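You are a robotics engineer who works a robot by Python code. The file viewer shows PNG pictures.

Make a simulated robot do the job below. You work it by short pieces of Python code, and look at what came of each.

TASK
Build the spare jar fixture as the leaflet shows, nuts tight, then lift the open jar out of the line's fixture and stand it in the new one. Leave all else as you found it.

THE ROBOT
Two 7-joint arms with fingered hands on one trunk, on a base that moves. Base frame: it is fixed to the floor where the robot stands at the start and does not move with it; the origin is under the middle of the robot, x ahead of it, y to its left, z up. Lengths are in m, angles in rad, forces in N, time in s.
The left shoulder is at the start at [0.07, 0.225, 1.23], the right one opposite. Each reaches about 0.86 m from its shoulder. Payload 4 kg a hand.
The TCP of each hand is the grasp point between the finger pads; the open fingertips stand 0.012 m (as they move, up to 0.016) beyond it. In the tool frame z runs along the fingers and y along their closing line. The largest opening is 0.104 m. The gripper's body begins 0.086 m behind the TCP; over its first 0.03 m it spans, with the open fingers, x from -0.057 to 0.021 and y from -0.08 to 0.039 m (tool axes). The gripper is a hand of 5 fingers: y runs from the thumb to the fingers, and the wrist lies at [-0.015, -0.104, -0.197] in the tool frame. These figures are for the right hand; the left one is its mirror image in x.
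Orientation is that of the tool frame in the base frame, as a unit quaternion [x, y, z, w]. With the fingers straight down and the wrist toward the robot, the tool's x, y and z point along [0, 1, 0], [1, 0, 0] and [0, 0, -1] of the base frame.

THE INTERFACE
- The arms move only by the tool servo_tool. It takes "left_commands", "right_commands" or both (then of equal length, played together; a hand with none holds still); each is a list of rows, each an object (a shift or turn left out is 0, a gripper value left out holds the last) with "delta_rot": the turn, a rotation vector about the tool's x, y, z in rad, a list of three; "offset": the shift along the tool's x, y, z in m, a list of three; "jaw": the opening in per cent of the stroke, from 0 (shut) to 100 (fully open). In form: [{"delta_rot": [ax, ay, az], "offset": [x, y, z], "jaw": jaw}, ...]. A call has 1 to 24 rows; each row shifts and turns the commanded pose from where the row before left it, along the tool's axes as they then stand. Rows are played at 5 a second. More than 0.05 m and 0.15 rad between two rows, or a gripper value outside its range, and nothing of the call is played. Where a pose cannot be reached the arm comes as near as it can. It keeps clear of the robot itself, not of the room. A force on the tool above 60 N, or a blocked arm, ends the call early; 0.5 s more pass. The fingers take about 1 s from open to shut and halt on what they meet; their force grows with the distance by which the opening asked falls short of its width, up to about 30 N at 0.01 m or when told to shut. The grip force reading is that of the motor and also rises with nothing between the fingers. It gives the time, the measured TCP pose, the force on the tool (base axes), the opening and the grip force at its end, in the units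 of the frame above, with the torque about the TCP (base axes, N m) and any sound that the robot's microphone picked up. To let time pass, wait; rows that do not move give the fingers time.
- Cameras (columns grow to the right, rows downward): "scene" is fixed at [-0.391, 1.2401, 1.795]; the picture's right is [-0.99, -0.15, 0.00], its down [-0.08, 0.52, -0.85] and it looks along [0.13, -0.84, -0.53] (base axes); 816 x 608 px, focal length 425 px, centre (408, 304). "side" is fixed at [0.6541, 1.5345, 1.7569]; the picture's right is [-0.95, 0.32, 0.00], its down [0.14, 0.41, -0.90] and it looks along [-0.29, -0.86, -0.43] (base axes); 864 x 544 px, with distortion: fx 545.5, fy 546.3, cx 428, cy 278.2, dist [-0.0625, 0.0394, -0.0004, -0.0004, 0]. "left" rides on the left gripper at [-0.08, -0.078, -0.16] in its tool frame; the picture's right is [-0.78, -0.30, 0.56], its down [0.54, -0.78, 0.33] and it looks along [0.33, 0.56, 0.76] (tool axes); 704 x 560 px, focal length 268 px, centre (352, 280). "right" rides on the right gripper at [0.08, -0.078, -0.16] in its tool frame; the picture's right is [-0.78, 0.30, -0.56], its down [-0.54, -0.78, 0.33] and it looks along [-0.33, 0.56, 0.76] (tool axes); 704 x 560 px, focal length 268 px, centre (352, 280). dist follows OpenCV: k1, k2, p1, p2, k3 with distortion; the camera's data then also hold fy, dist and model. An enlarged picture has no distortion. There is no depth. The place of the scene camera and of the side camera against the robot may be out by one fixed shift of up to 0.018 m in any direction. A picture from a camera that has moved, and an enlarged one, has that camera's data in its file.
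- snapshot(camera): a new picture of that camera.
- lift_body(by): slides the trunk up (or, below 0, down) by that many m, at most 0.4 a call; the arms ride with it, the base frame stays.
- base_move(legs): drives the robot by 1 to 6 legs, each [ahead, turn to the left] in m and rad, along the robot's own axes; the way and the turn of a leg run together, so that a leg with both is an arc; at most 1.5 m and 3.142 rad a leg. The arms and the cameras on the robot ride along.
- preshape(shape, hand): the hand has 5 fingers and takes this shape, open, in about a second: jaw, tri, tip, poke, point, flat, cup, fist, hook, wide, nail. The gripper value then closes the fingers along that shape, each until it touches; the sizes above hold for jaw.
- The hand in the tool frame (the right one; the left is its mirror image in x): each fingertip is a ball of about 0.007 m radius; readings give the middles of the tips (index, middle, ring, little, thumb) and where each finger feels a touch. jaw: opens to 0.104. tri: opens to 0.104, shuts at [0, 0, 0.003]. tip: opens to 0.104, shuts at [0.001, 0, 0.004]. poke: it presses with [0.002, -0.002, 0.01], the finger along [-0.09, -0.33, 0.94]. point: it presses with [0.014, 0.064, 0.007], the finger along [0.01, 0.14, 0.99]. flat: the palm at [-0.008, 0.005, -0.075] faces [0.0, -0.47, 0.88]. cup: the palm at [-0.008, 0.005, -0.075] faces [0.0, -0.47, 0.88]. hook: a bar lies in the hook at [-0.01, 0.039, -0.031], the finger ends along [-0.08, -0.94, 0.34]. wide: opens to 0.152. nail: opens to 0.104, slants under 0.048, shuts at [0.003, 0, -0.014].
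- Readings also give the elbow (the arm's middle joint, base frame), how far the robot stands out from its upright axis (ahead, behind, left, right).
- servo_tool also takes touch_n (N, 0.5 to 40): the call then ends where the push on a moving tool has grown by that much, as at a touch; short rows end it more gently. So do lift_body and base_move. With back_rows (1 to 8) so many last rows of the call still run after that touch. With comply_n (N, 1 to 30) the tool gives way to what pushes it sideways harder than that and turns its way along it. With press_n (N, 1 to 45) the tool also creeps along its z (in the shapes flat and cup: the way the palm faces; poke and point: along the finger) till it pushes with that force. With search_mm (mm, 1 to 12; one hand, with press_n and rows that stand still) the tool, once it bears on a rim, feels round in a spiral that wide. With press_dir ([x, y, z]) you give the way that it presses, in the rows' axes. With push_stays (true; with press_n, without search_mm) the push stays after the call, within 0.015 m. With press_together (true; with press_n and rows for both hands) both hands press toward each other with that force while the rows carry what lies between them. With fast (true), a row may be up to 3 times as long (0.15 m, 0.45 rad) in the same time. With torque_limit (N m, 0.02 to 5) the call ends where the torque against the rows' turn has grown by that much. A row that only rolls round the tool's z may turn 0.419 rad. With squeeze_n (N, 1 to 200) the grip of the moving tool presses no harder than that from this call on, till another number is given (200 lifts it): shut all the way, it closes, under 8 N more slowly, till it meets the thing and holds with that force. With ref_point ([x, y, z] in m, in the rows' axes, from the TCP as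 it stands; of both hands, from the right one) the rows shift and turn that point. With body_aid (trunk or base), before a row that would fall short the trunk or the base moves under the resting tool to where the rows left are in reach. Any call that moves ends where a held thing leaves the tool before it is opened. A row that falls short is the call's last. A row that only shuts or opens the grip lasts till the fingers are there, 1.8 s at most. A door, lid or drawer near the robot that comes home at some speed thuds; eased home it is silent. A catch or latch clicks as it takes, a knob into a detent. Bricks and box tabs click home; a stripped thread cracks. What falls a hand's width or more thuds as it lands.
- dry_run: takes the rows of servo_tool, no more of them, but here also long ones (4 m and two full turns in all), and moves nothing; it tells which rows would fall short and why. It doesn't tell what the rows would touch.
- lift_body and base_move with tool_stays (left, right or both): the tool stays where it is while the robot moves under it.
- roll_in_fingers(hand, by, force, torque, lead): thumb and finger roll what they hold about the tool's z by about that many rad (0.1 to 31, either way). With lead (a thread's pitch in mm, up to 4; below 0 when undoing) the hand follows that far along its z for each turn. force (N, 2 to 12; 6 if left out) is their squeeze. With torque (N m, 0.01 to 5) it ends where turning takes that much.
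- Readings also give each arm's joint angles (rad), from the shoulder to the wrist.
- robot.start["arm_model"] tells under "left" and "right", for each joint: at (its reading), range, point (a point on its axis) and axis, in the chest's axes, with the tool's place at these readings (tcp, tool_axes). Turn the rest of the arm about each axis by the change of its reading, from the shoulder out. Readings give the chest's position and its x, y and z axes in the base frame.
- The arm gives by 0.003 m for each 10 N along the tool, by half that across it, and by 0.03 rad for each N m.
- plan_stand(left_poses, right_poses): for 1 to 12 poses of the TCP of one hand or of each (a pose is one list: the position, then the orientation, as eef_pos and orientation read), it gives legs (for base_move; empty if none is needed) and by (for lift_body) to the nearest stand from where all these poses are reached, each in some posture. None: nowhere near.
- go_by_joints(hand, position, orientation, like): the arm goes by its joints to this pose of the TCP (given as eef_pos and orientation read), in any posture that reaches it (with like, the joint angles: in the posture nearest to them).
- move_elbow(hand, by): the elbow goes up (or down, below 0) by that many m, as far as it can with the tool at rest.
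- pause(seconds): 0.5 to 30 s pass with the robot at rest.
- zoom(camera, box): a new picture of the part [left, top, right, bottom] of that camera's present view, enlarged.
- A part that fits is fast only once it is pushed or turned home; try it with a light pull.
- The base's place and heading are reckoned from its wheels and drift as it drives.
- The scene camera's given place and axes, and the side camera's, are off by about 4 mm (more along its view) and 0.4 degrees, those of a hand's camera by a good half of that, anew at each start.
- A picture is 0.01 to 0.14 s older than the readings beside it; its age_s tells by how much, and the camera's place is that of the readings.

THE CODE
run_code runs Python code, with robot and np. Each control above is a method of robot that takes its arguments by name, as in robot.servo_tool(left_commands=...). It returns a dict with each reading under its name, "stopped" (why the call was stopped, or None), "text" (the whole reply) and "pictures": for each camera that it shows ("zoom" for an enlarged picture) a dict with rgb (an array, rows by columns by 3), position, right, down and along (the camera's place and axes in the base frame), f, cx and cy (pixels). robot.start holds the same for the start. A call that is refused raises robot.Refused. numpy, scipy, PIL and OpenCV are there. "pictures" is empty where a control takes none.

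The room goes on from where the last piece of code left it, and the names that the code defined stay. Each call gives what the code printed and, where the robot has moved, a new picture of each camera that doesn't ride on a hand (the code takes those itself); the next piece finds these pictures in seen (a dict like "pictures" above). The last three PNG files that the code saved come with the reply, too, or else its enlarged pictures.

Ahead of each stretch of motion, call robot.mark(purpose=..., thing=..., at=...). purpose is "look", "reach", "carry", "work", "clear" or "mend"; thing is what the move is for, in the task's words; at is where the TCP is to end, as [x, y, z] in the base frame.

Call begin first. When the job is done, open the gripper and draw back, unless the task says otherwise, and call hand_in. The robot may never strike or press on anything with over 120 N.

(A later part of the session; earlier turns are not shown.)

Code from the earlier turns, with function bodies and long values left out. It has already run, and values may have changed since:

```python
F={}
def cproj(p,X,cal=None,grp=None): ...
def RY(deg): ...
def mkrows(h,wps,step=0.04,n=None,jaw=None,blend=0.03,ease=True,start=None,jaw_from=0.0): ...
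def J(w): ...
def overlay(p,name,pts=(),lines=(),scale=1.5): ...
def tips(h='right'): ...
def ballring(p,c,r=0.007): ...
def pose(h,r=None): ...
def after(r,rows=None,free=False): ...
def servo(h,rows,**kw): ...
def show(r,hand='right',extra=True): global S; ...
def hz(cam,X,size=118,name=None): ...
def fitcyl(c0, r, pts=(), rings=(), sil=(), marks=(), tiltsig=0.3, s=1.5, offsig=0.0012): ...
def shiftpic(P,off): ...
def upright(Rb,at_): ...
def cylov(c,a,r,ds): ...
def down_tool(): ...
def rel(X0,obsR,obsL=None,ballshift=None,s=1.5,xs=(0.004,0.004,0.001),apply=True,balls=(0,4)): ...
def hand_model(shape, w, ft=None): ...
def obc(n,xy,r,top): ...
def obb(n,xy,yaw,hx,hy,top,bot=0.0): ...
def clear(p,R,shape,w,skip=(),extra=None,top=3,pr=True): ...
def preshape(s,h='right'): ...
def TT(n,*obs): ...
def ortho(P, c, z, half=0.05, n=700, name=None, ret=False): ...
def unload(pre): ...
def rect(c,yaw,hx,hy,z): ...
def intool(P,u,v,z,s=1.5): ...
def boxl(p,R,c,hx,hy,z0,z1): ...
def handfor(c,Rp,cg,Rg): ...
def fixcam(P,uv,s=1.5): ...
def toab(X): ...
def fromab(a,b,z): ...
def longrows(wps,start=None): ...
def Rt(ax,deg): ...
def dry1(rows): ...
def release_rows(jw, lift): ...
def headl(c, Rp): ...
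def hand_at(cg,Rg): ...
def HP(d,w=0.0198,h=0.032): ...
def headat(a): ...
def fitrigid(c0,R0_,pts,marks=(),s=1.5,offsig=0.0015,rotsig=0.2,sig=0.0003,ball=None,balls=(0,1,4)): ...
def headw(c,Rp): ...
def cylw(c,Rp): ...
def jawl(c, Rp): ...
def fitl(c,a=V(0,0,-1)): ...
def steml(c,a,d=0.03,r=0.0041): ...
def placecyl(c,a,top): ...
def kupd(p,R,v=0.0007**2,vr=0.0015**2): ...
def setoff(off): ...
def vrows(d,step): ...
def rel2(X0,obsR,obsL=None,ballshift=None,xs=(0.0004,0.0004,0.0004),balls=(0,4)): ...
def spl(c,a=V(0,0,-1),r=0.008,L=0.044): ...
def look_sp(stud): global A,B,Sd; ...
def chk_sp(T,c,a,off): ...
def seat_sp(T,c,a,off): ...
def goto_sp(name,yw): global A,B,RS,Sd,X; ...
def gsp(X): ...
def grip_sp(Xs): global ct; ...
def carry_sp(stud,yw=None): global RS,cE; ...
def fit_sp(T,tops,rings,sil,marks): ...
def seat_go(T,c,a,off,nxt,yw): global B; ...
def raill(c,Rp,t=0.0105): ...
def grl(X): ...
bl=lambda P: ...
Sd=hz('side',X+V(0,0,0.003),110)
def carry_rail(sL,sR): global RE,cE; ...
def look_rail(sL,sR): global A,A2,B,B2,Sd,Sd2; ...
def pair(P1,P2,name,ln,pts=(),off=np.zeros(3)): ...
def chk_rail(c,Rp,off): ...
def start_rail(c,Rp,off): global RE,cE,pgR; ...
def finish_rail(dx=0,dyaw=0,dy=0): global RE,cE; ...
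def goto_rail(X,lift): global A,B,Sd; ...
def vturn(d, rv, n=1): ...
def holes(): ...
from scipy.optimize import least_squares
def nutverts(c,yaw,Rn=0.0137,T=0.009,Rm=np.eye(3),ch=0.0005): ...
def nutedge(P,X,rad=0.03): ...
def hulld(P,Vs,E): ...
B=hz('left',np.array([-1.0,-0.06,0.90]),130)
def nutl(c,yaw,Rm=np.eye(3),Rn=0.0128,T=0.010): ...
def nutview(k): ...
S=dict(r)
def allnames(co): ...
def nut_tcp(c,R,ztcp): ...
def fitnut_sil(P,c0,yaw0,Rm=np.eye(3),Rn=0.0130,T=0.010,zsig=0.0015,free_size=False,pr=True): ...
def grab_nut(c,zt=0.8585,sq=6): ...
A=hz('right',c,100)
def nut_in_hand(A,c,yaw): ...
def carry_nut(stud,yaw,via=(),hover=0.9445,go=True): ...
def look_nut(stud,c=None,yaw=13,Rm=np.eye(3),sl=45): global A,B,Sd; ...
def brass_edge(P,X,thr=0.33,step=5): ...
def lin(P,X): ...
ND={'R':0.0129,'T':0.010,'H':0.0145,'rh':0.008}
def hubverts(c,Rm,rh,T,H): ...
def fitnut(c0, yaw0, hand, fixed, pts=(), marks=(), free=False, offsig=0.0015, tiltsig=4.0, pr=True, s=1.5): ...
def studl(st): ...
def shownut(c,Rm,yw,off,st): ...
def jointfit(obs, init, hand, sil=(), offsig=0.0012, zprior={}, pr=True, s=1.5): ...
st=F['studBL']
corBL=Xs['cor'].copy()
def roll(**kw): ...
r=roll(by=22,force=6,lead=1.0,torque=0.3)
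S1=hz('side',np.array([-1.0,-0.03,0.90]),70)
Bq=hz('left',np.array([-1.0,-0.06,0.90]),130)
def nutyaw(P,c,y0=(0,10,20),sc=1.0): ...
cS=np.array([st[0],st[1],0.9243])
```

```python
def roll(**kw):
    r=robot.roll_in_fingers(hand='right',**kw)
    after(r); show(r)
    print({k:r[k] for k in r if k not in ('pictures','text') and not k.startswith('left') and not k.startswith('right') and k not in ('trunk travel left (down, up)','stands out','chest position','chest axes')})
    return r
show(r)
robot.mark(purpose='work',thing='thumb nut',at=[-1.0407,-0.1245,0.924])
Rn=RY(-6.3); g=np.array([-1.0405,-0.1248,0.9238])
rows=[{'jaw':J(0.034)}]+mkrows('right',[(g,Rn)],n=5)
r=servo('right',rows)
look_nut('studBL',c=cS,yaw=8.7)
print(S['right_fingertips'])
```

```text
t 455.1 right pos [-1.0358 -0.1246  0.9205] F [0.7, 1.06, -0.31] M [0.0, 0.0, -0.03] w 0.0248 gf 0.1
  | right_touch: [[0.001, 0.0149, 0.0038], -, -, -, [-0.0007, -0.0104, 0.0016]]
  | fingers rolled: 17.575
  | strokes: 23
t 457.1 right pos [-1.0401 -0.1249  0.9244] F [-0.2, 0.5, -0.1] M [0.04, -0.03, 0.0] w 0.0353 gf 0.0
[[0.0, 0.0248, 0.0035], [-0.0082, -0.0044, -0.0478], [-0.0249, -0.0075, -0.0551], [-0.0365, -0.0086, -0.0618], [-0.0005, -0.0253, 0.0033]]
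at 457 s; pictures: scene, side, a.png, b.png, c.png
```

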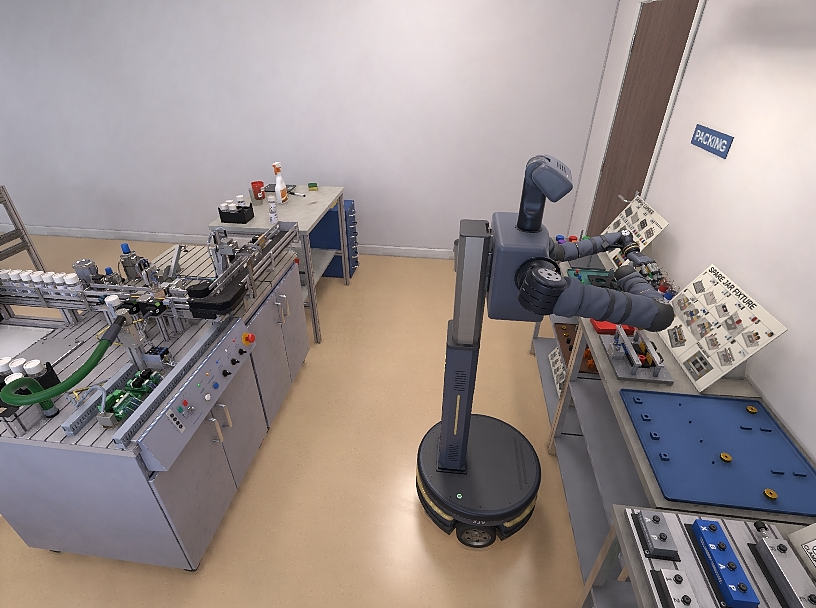

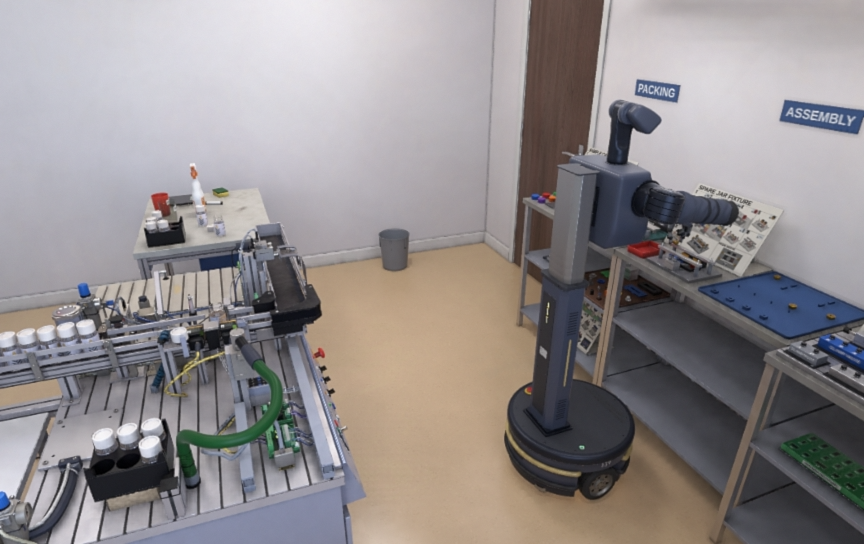

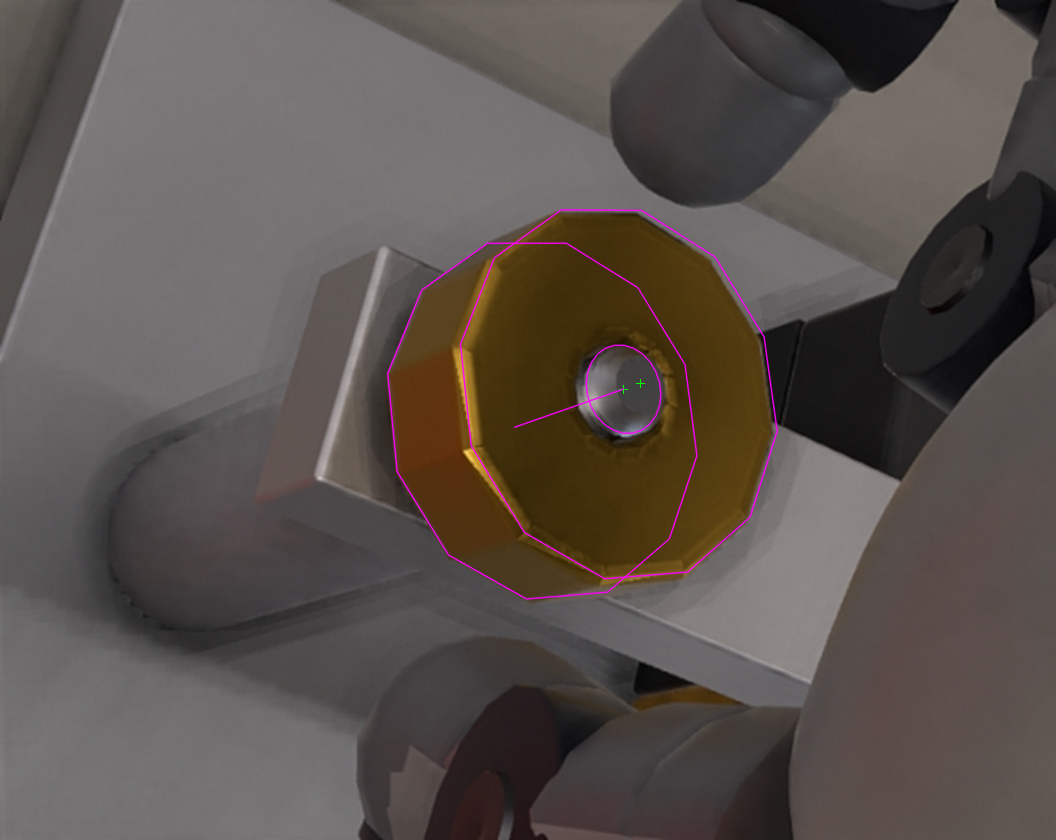

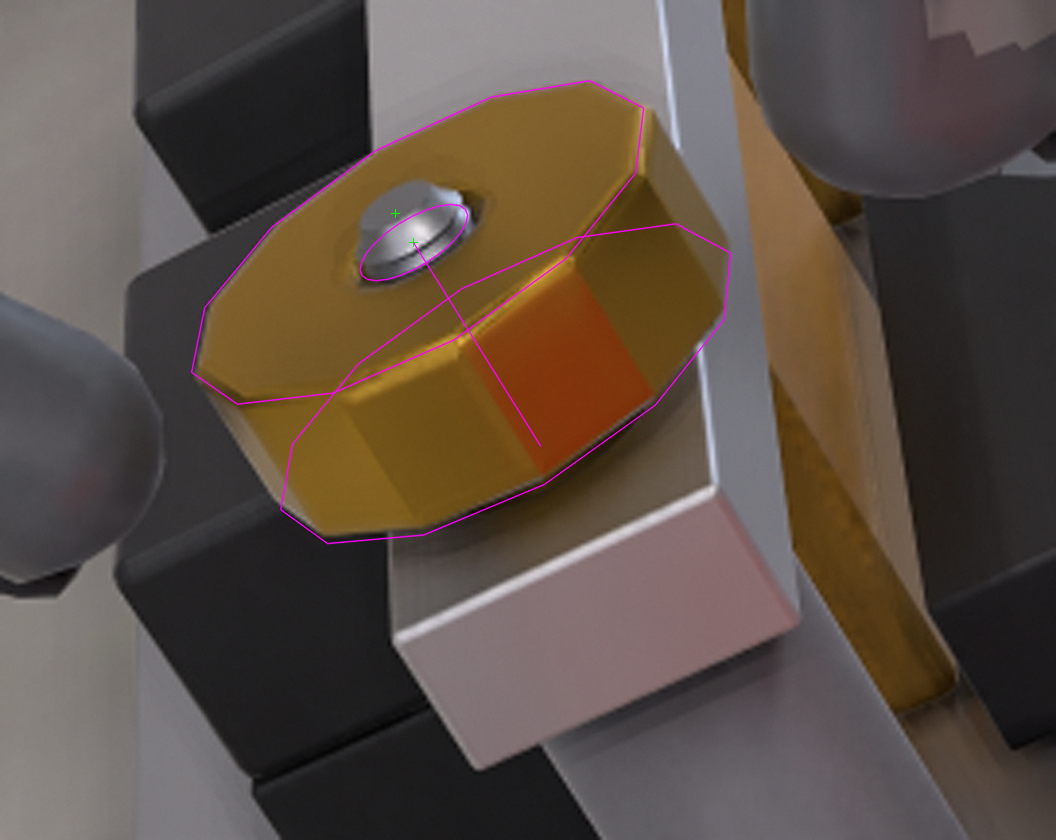

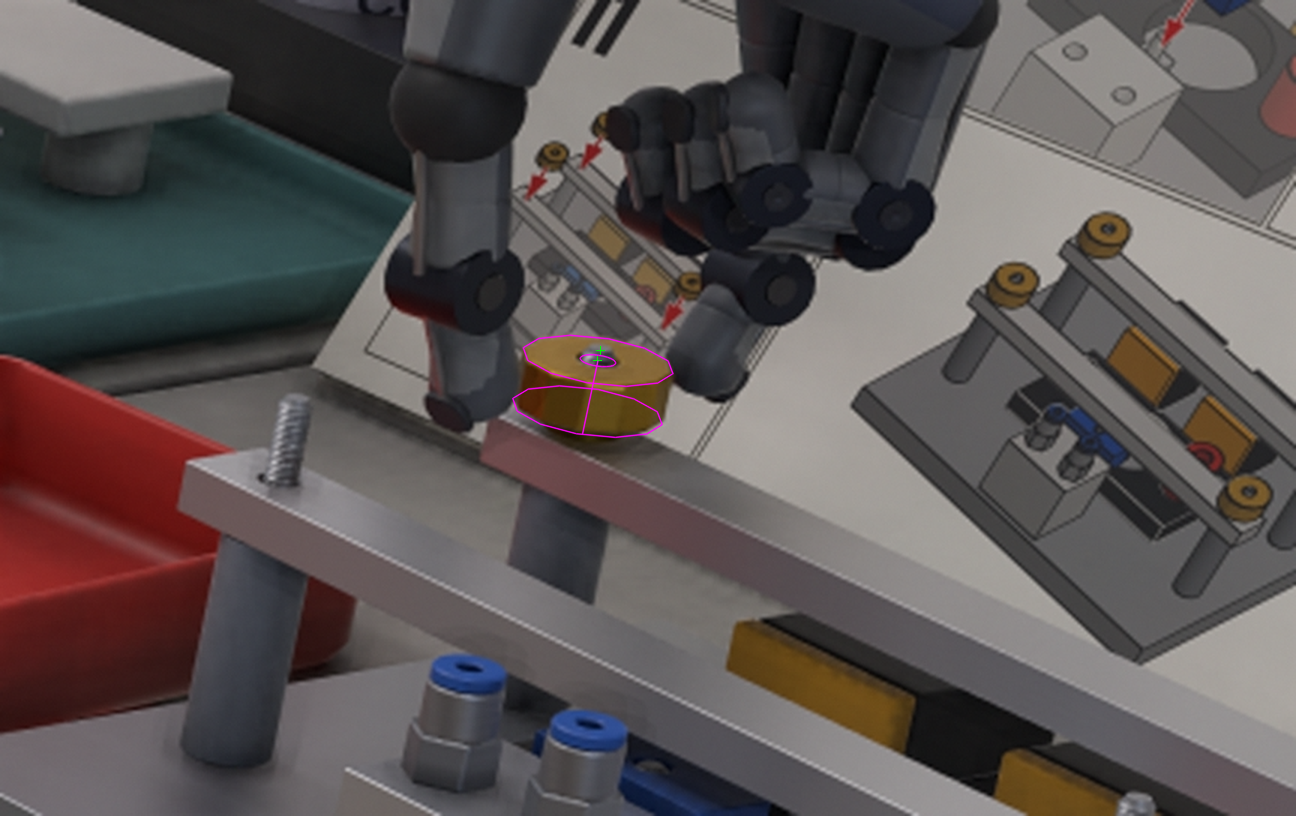

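```python
r=servo('right',[{'offset':[0,0,0.0012],'jaw':J(0.027)},{'jaw':0}],squeeze_n=25)
def yawof(): 
    R=pose('right')[1]; return (np.degrees(np.arctan2(R[1,1],R[0,1]))%360)-180
y0=yawof()
r=servo('right',[{'delta_rot':[0,0,0.05]}]*11,torque_limit=0.3,ref_point=[0.0005,-0.0008,0.0])
print('turned',y0-yawof(), S['right_fingertips'])
look_nut('studBL',c=cS,yaw=8.7)
print(nutyaw(A,cS), nutyaw(B,cS))
```

```text
t 458.4 right pos [-1.0399 -0.1369  0.924 ] F [-3.1, -15.2, 0.2] M [-0.01, -0.06, 0.0] w 0.0205 gf 24.4
  | right_touch: [[0.0024, 0.0045, 0.0007], -, -, -, [0.0016, -0.0001, 0.0013]]
t 461.1 right pos [-1.0454 -0.1382  0.927 ] F [-6.7, -11.1, -2.8] M [-0.07, 0.09, 0.04] w 0.0 gf 24.4
  | stopped in row 7 (right hand): the held thing left the tool; the commanded pose is now the measured one
turned 16.07530081047088 [[0.0027, 0.0023, 0.0034], [-0.0079, -0.0035, -0.0581], [-0.0238, -0.0062, -0.0643], [-0.0358, -0.0073, -0.0696], [0.0087, 0.0034, 0.0011]]
Traceback (most recent call last):
  File "code199", line 8, in <module>
    print(nutyaw(A,cS), nutyaw(B,cS))
          ~~~~~~^^^^^^
  File "code197", line 3, in nutyaw
    E=brass_edge(P,c); k=lin(P,c); best=None
  File "code187", line 13, in brass_edge
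    m=(lab==max(set(ids),key=ids.count)).astype(np.uint8)
            ~~~^^^^^^^^^^^^^^^^^^^^^^^^
ValueError: max() iterable argument is empty
at 461 s; pictures: scene, side, a.png, b.png, c.png
```

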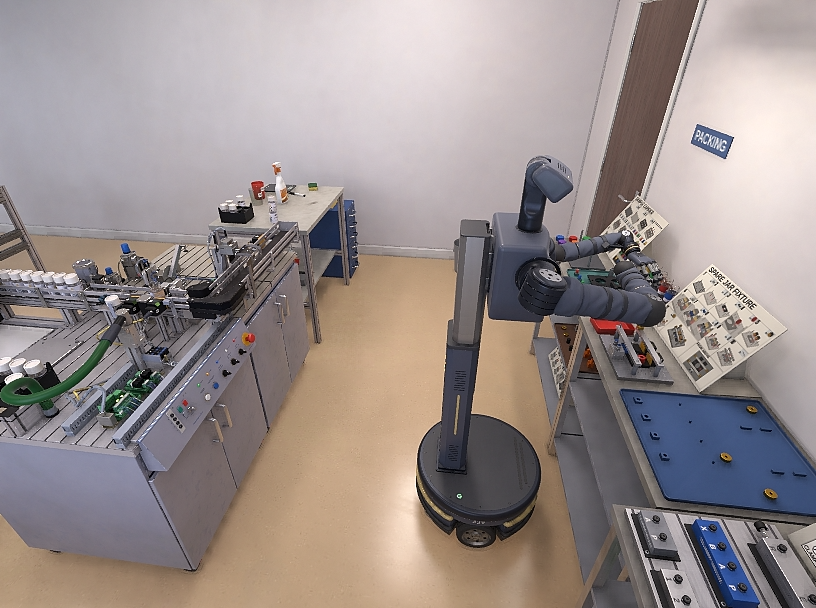

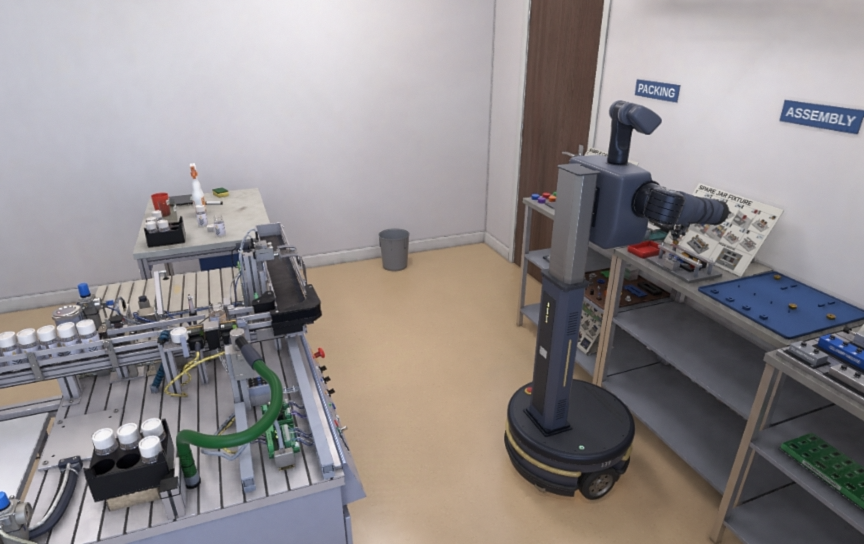

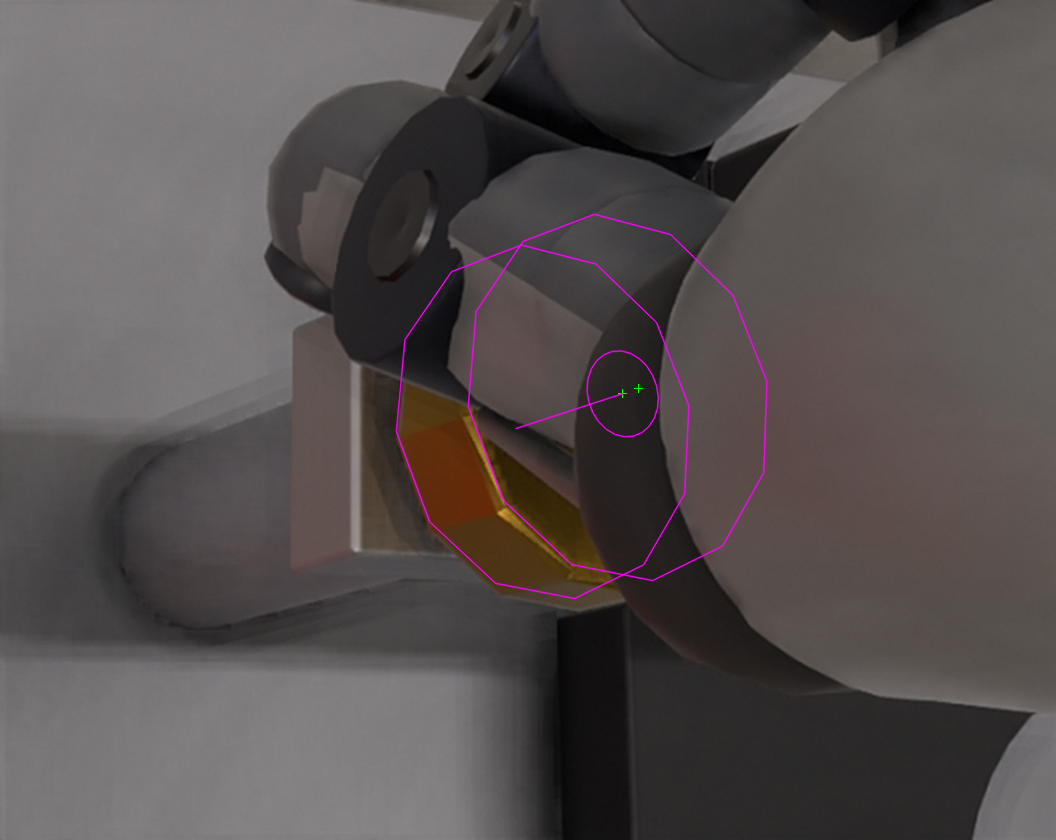

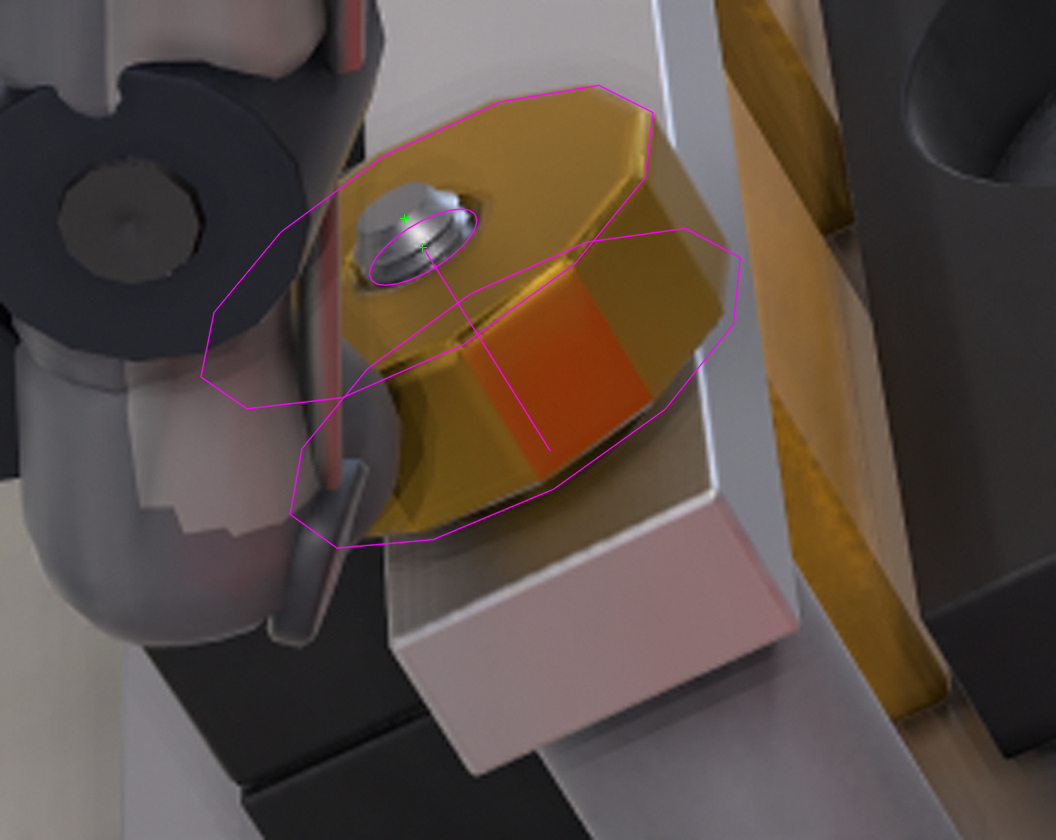

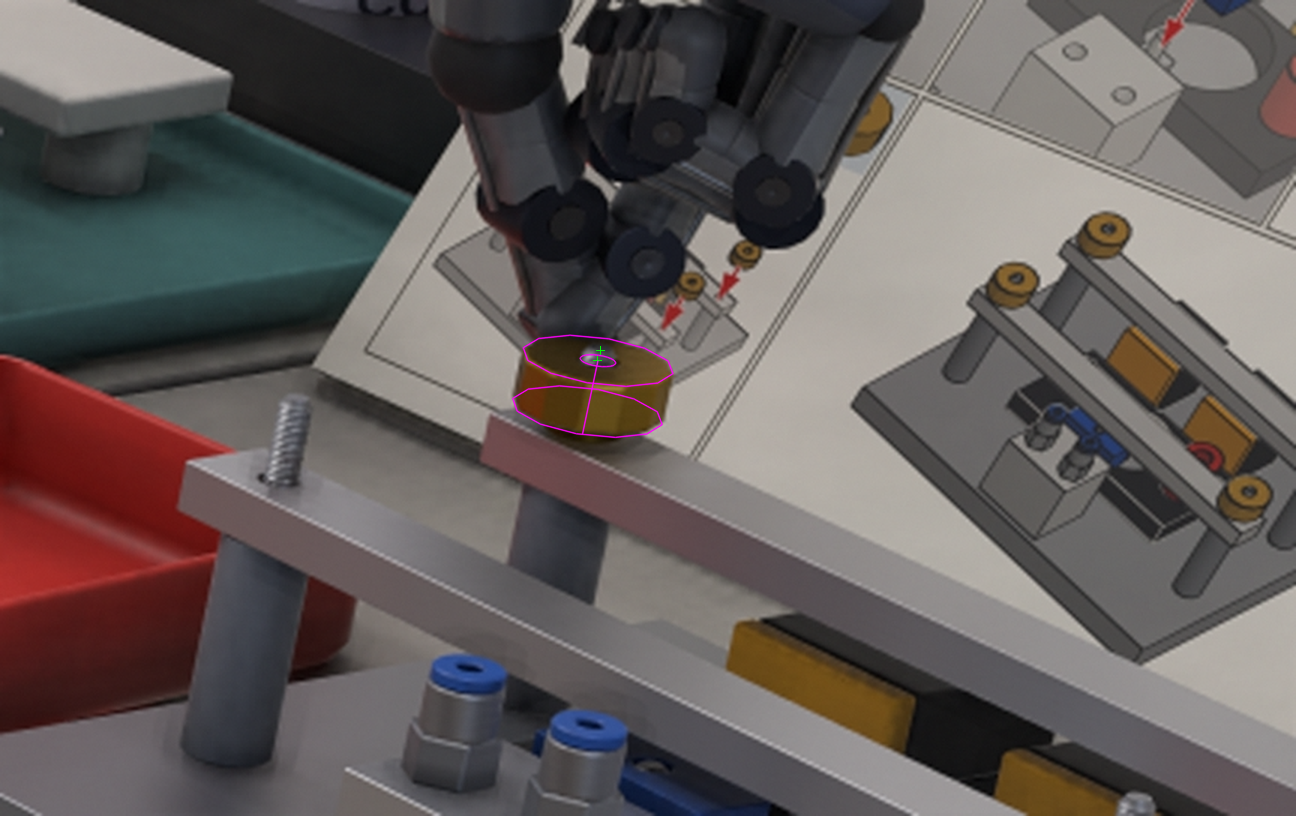

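```python
robot.mark(purpose='mend',thing='thumb nut',at=[-1.040,-0.1254,0.924])
p,R=pose('right')
rows=vrows(np.array([-0.002,-0.004,0.001]),0.005)+vrows(np.array([0,0,0.022]),0.012)
r=servo('right',rows,squeeze_n=18)
r=preshape('tri')
Rn=RY(10); g=np.array([st[0],st[1],0.9445])-Rn@np.array([0,0.0005,0])
r=servo('right',mkrows('right',[(g,Rn)],n=4,jaw=J(0.040)))
T=tips('right'); print(S['right_fingertips'])
A=hz('right',cS,130); overlay(A,'a.png',[cS],nutl(cS,8.7)+[ballring(A,T[i]) for i in (0,1,4)])
B=hz('left',cS+[0,0,0.006],70); overlay(B,'b.png',[cS],nutl(cS,8.7)+[ballring(B,T[i]) for i in (0,1,4)])
S1=hz('side',np.array([-1.0,-0.03,0.90]),70); overlay(S1,'c.png',[F[k] for k in ('studFL','studFR','studBL','studBR')])
```

```text
t 462.2 right pos [-1.0462 -0.1405  0.9502] F [-0.4, 0.1, -0.9] M [0.01, 0.01, 0.01] w 0.0 gf 18.0
t 463.1 right pos [-1.0458 -0.14    0.9502] F [0.7, 0.0, 0.5] M [0.03, -0.05, 0.02] w 0.0943 gf 0.0
[[0.0078, 0.0535, 0.0046], [-0.0086, 0.0504, 0.0053], [-0.0249, -0.0061, -0.0593], [-0.0358, -0.0081, -0.0629], [0.0001, -0.0558, 0.0023]]
t 464.9 right pos [-1.039  -0.1251  0.9445] F [-0.3, -0.5, 0.2] M [-0.01, 0.0, -0.03] w 0.0398 gf 0.0
[[0.0073, 0.0267, 0.0042], [-0.009, 0.0272, 0.0043], [-0.0245, -0.0075, -0.0555], [-0.0359, -0.0081, -0.0617], [0.0001, -0.0259, 0.0029]]
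at 465 s; pictures: scene, side, a.png, b.png, c.png
```

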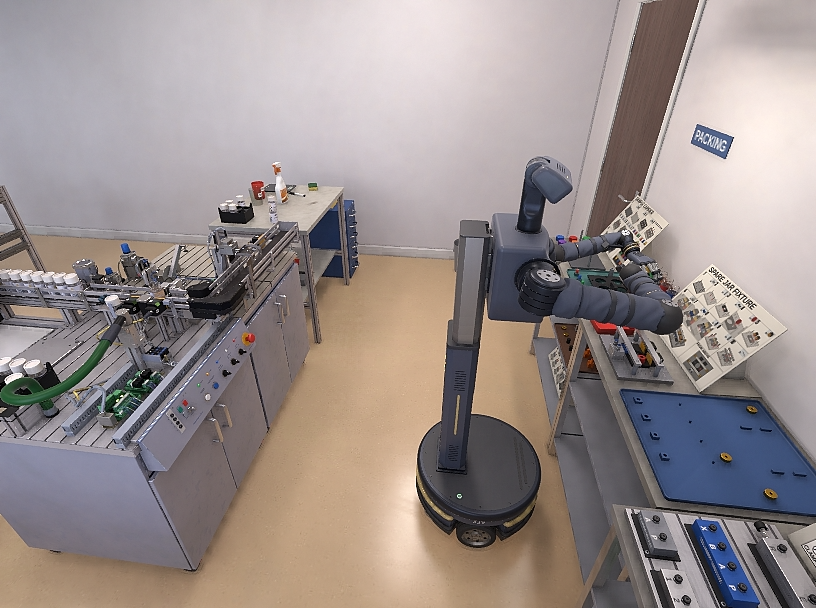

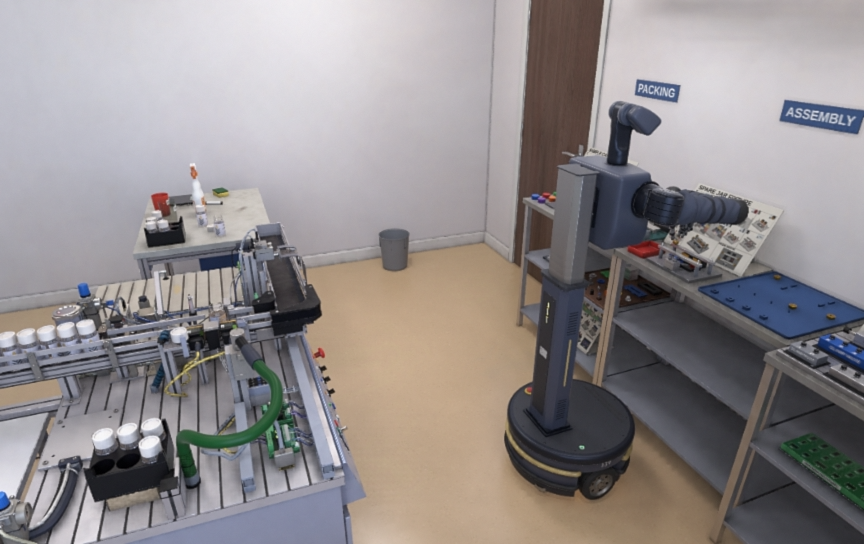

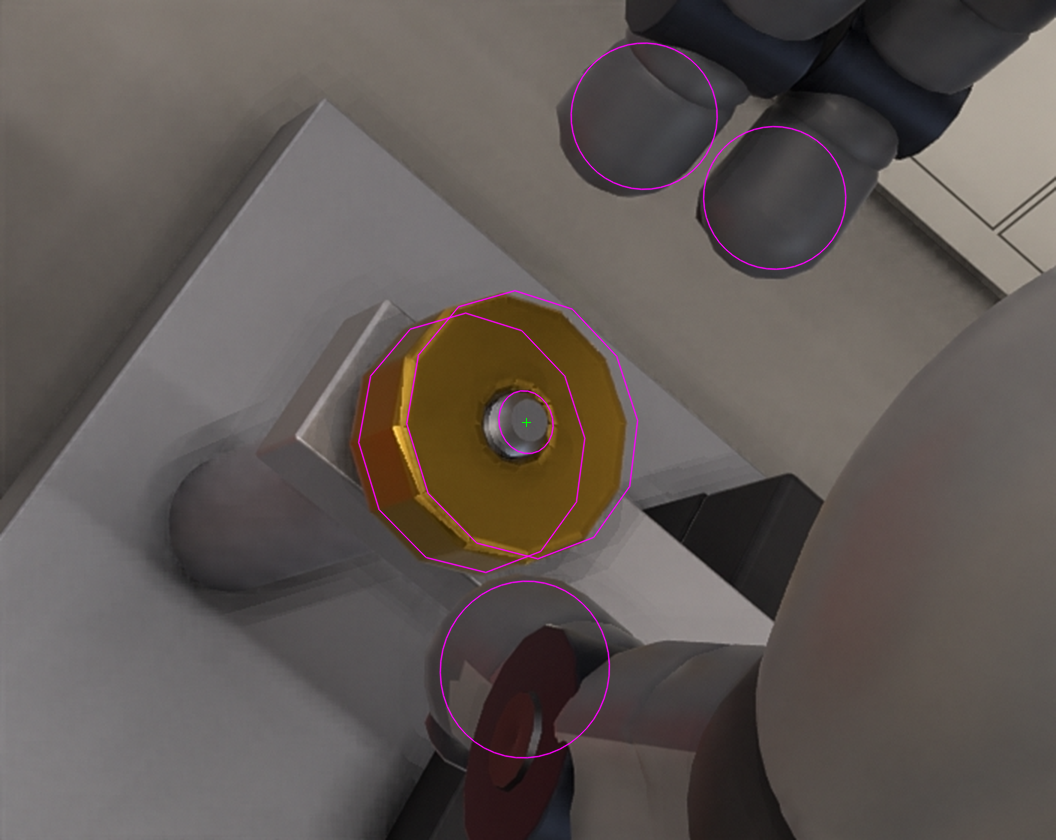

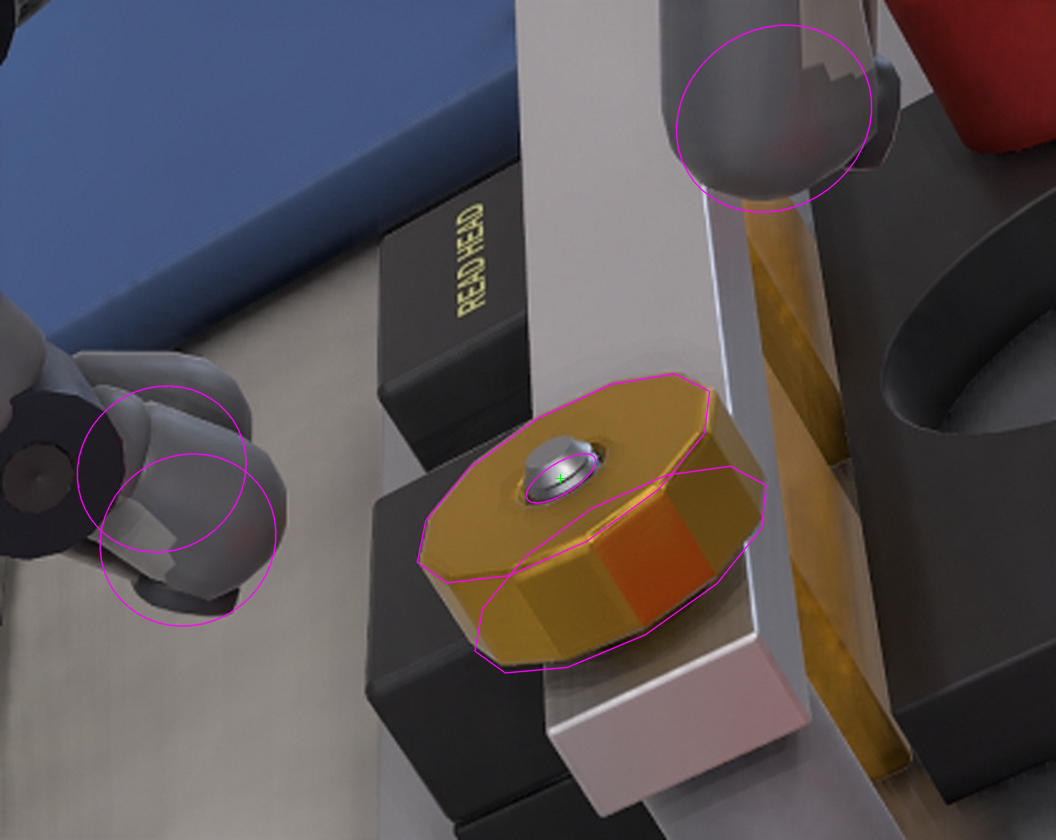

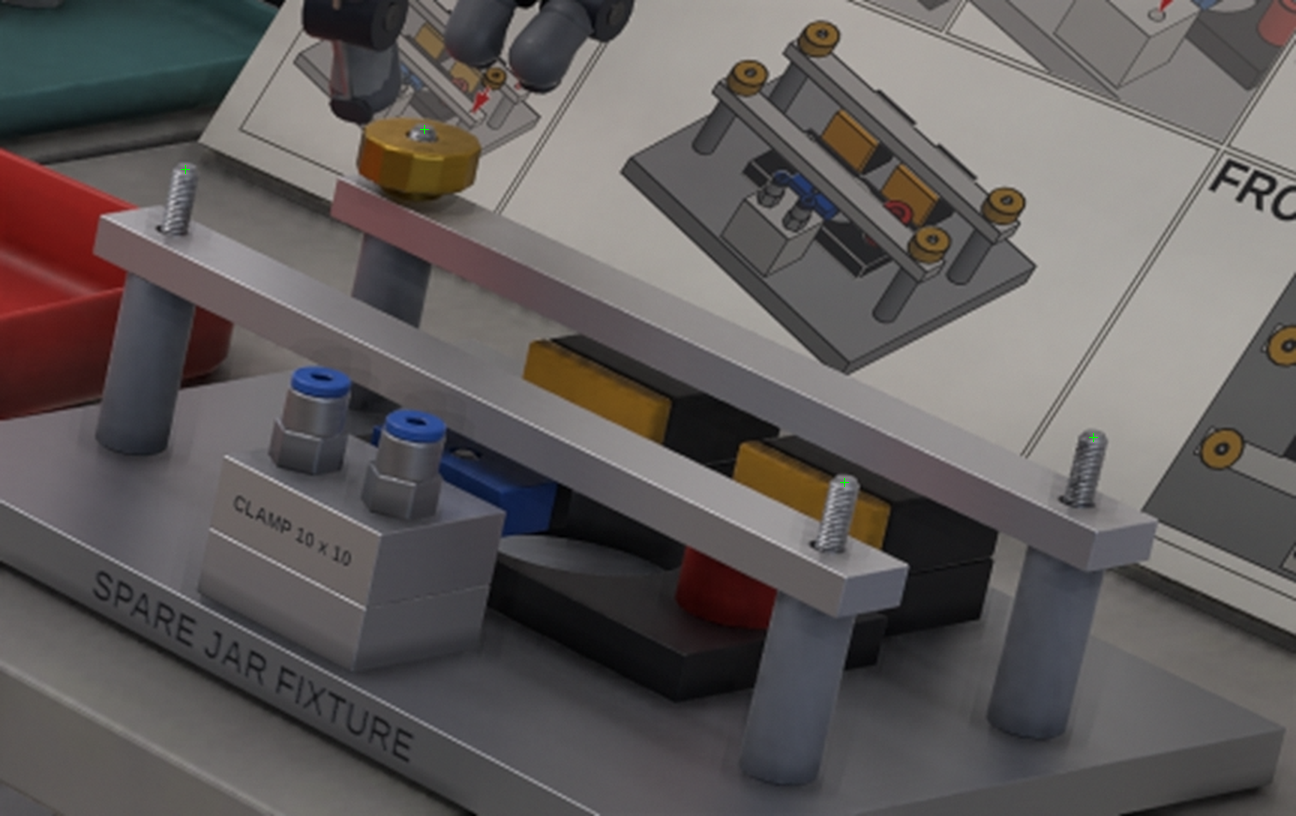

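```python
rows=vrows(np.array([0,-0.0005,-0.0215]),0.011)+[{'jaw':J(0.030)},{'jaw':0}]
r=servo('right',rows,squeeze_n=20)
print(S['right_fingertips'])
f=np.array(r.get('right_mean force',r['right_ft_force']))
def twist(n=11,tl=0.3,step=0.05,ref=(0,0,0)):
    y0=yawof()
    r=servo('right',[{'delta_rot':[0,0,step]}]*n,torque_limit=tl,ref_point=list(ref))
    print('turned',round(y0-yawof(),1), S['right_fingertips'])
    return r
if np.linalg.norm(f[:2])<6 and r['right_gripper_width']>0.012:
    robot.mark(purpose='work',thing='thumb nut',at=[-1.040,-0.1254,0.923])
    r=twist()
look_nut('studBL',c=cS,yaw=8.7)
print(nutyaw(B,cS))
```

```text
t 468.1 right pos [-1.0393 -0.1258  0.9227] F [-0.35, -0.78, 0.11] M [0.0, 0.01, 0.0] w 0.0187 gf 14.5
  | right_touch: [[0.0058, 0.0119, 0.0037], [-0.0081, 0.0121, 0.0044], -, -, [-0.0012, -0.0119, 0.0033]]
[[0.0083, 0.0148, 0.0044], [-0.0093, 0.0164, 0.0036], [-0.024, -0.007, -0.0639], [-0.0367, -0.0072, -0.0687], [0.0014, -0.0178, 0.0027]]
t 471.4 right pos [-1.0393 -0.1246  0.9233] F [-1.7, -3.1, -0.9] M [-0.02, 0.04, 0.21] w 0.0167 gf 19.7
  | right_touch: [[0.0072, 0.0124, 0.0048], [-0.0073, 0.0114, 0.004], -, -, [0.0006, -0.0112, 0.0023]]
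turned 31.2 [[0.0083, 0.0148, 0.0044], [-0.0077, 0.0157, 0.0037], [-0.025, -0.0041, -0.0647], [-0.0374, -0.006, -0.0698], [-0.0014, -0.0157, 0.0021]]
(np.float64(29.00262112781079), array([-1.0399, -0.1234,  0.9231]))
at 471 s; pictures: scene, side, a.png, b.png, c.png
```

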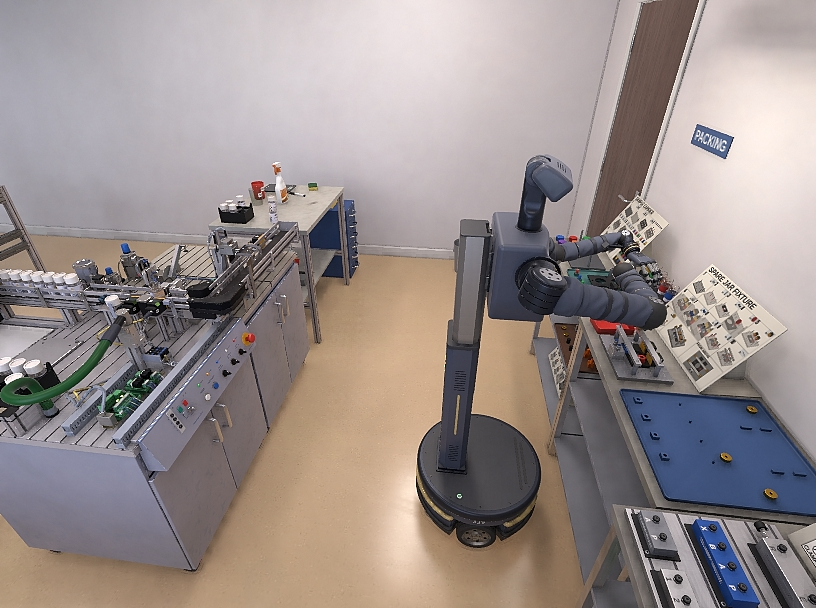

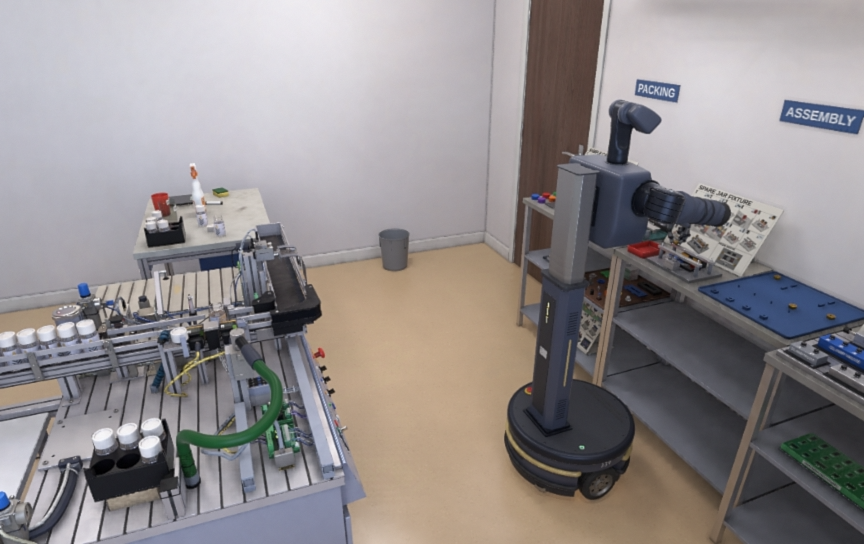

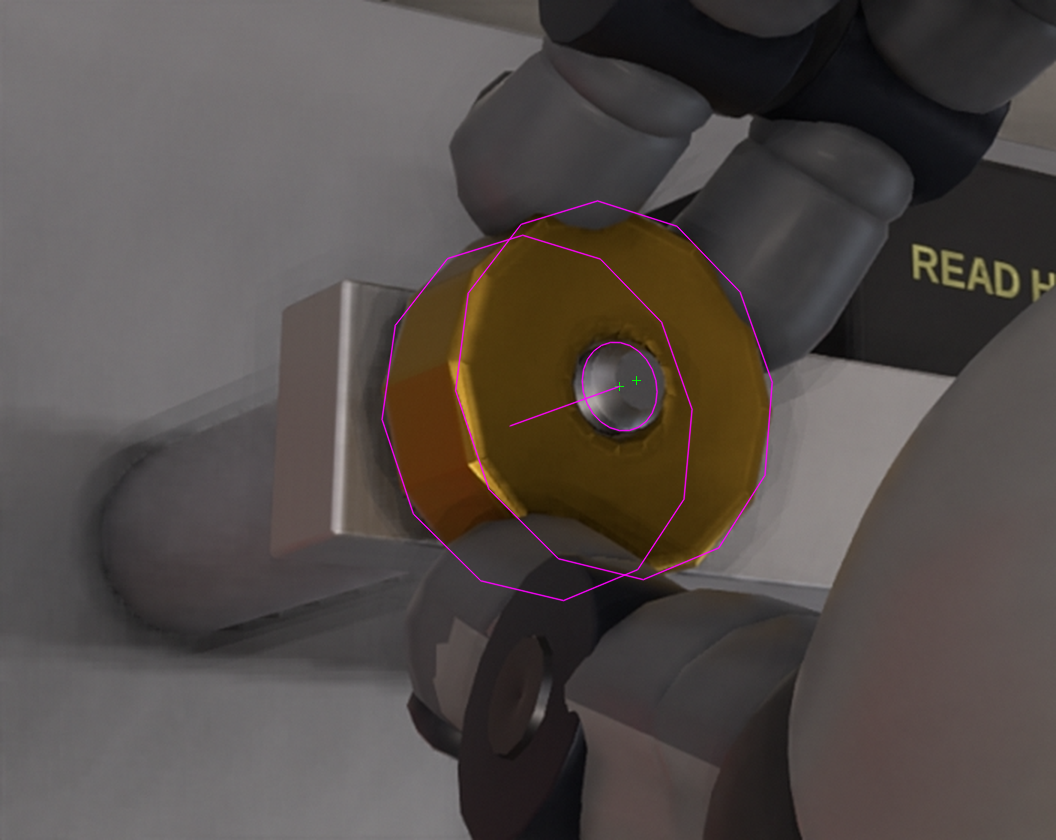

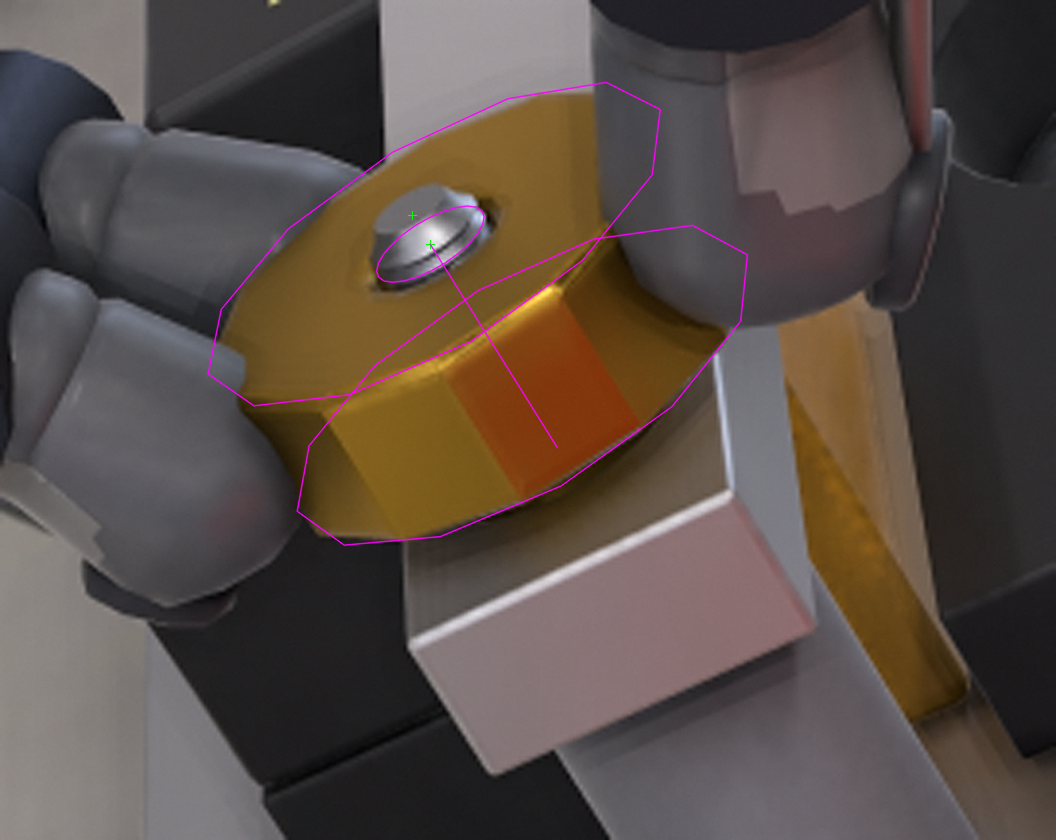

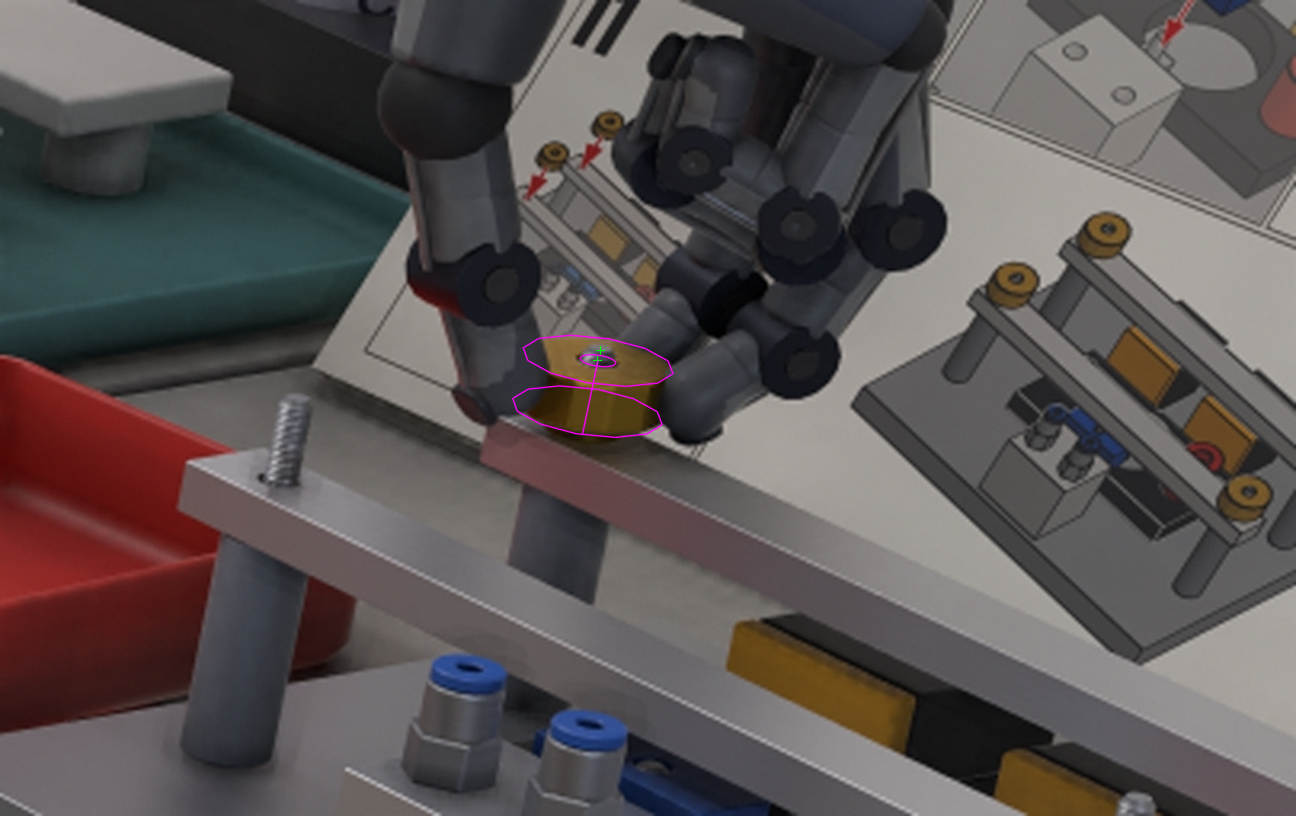

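```python
y0=yawof()
r=servo('right',[{'delta_rot':[0,0,0.04]}]*7+[{'offset':[0,0,0]}]*2,torque_limit=0.12,squeeze_n=27)
print('turned',round(y0-yawof(),1), S['right_fingertips'], yawof())
look_nut('studBL',c=cS,yaw=29)
print(nutyaw(B,cS),nutyaw(A,cS))
```

```text
t 474.1 right pos [-1.0394 -0.125   0.9228] F [-1.27, -2.97, -1.06] M [-0.02, 0.08, 0.33] w 0.0156 gf 27.0
  | right_touch: [[0.0065, 0.0136, 0.0045], [-0.0079, 0.0116, 0.0036], -, -, [-0.0005, -0.0107, 0.0022]]
turned 15.8 [[0.0088, 0.0158, 0.0038], [-0.0093, 0.0159, 0.0043], [-0.025, -0.0041, -0.0647], [-0.0374, -0.006, -0.0698], [-0.0004, -0.016, 0.0018]] -36.84436082013818
(np.float64(29.6829284511873), array([-1.0393, -0.1254,  0.9239])) (np.float64(16.461910189820745), array([-1.0395, -0.1263,  0.9246]))
at 474 s; pictures: scene, side, a.png, b.png, c.png
```

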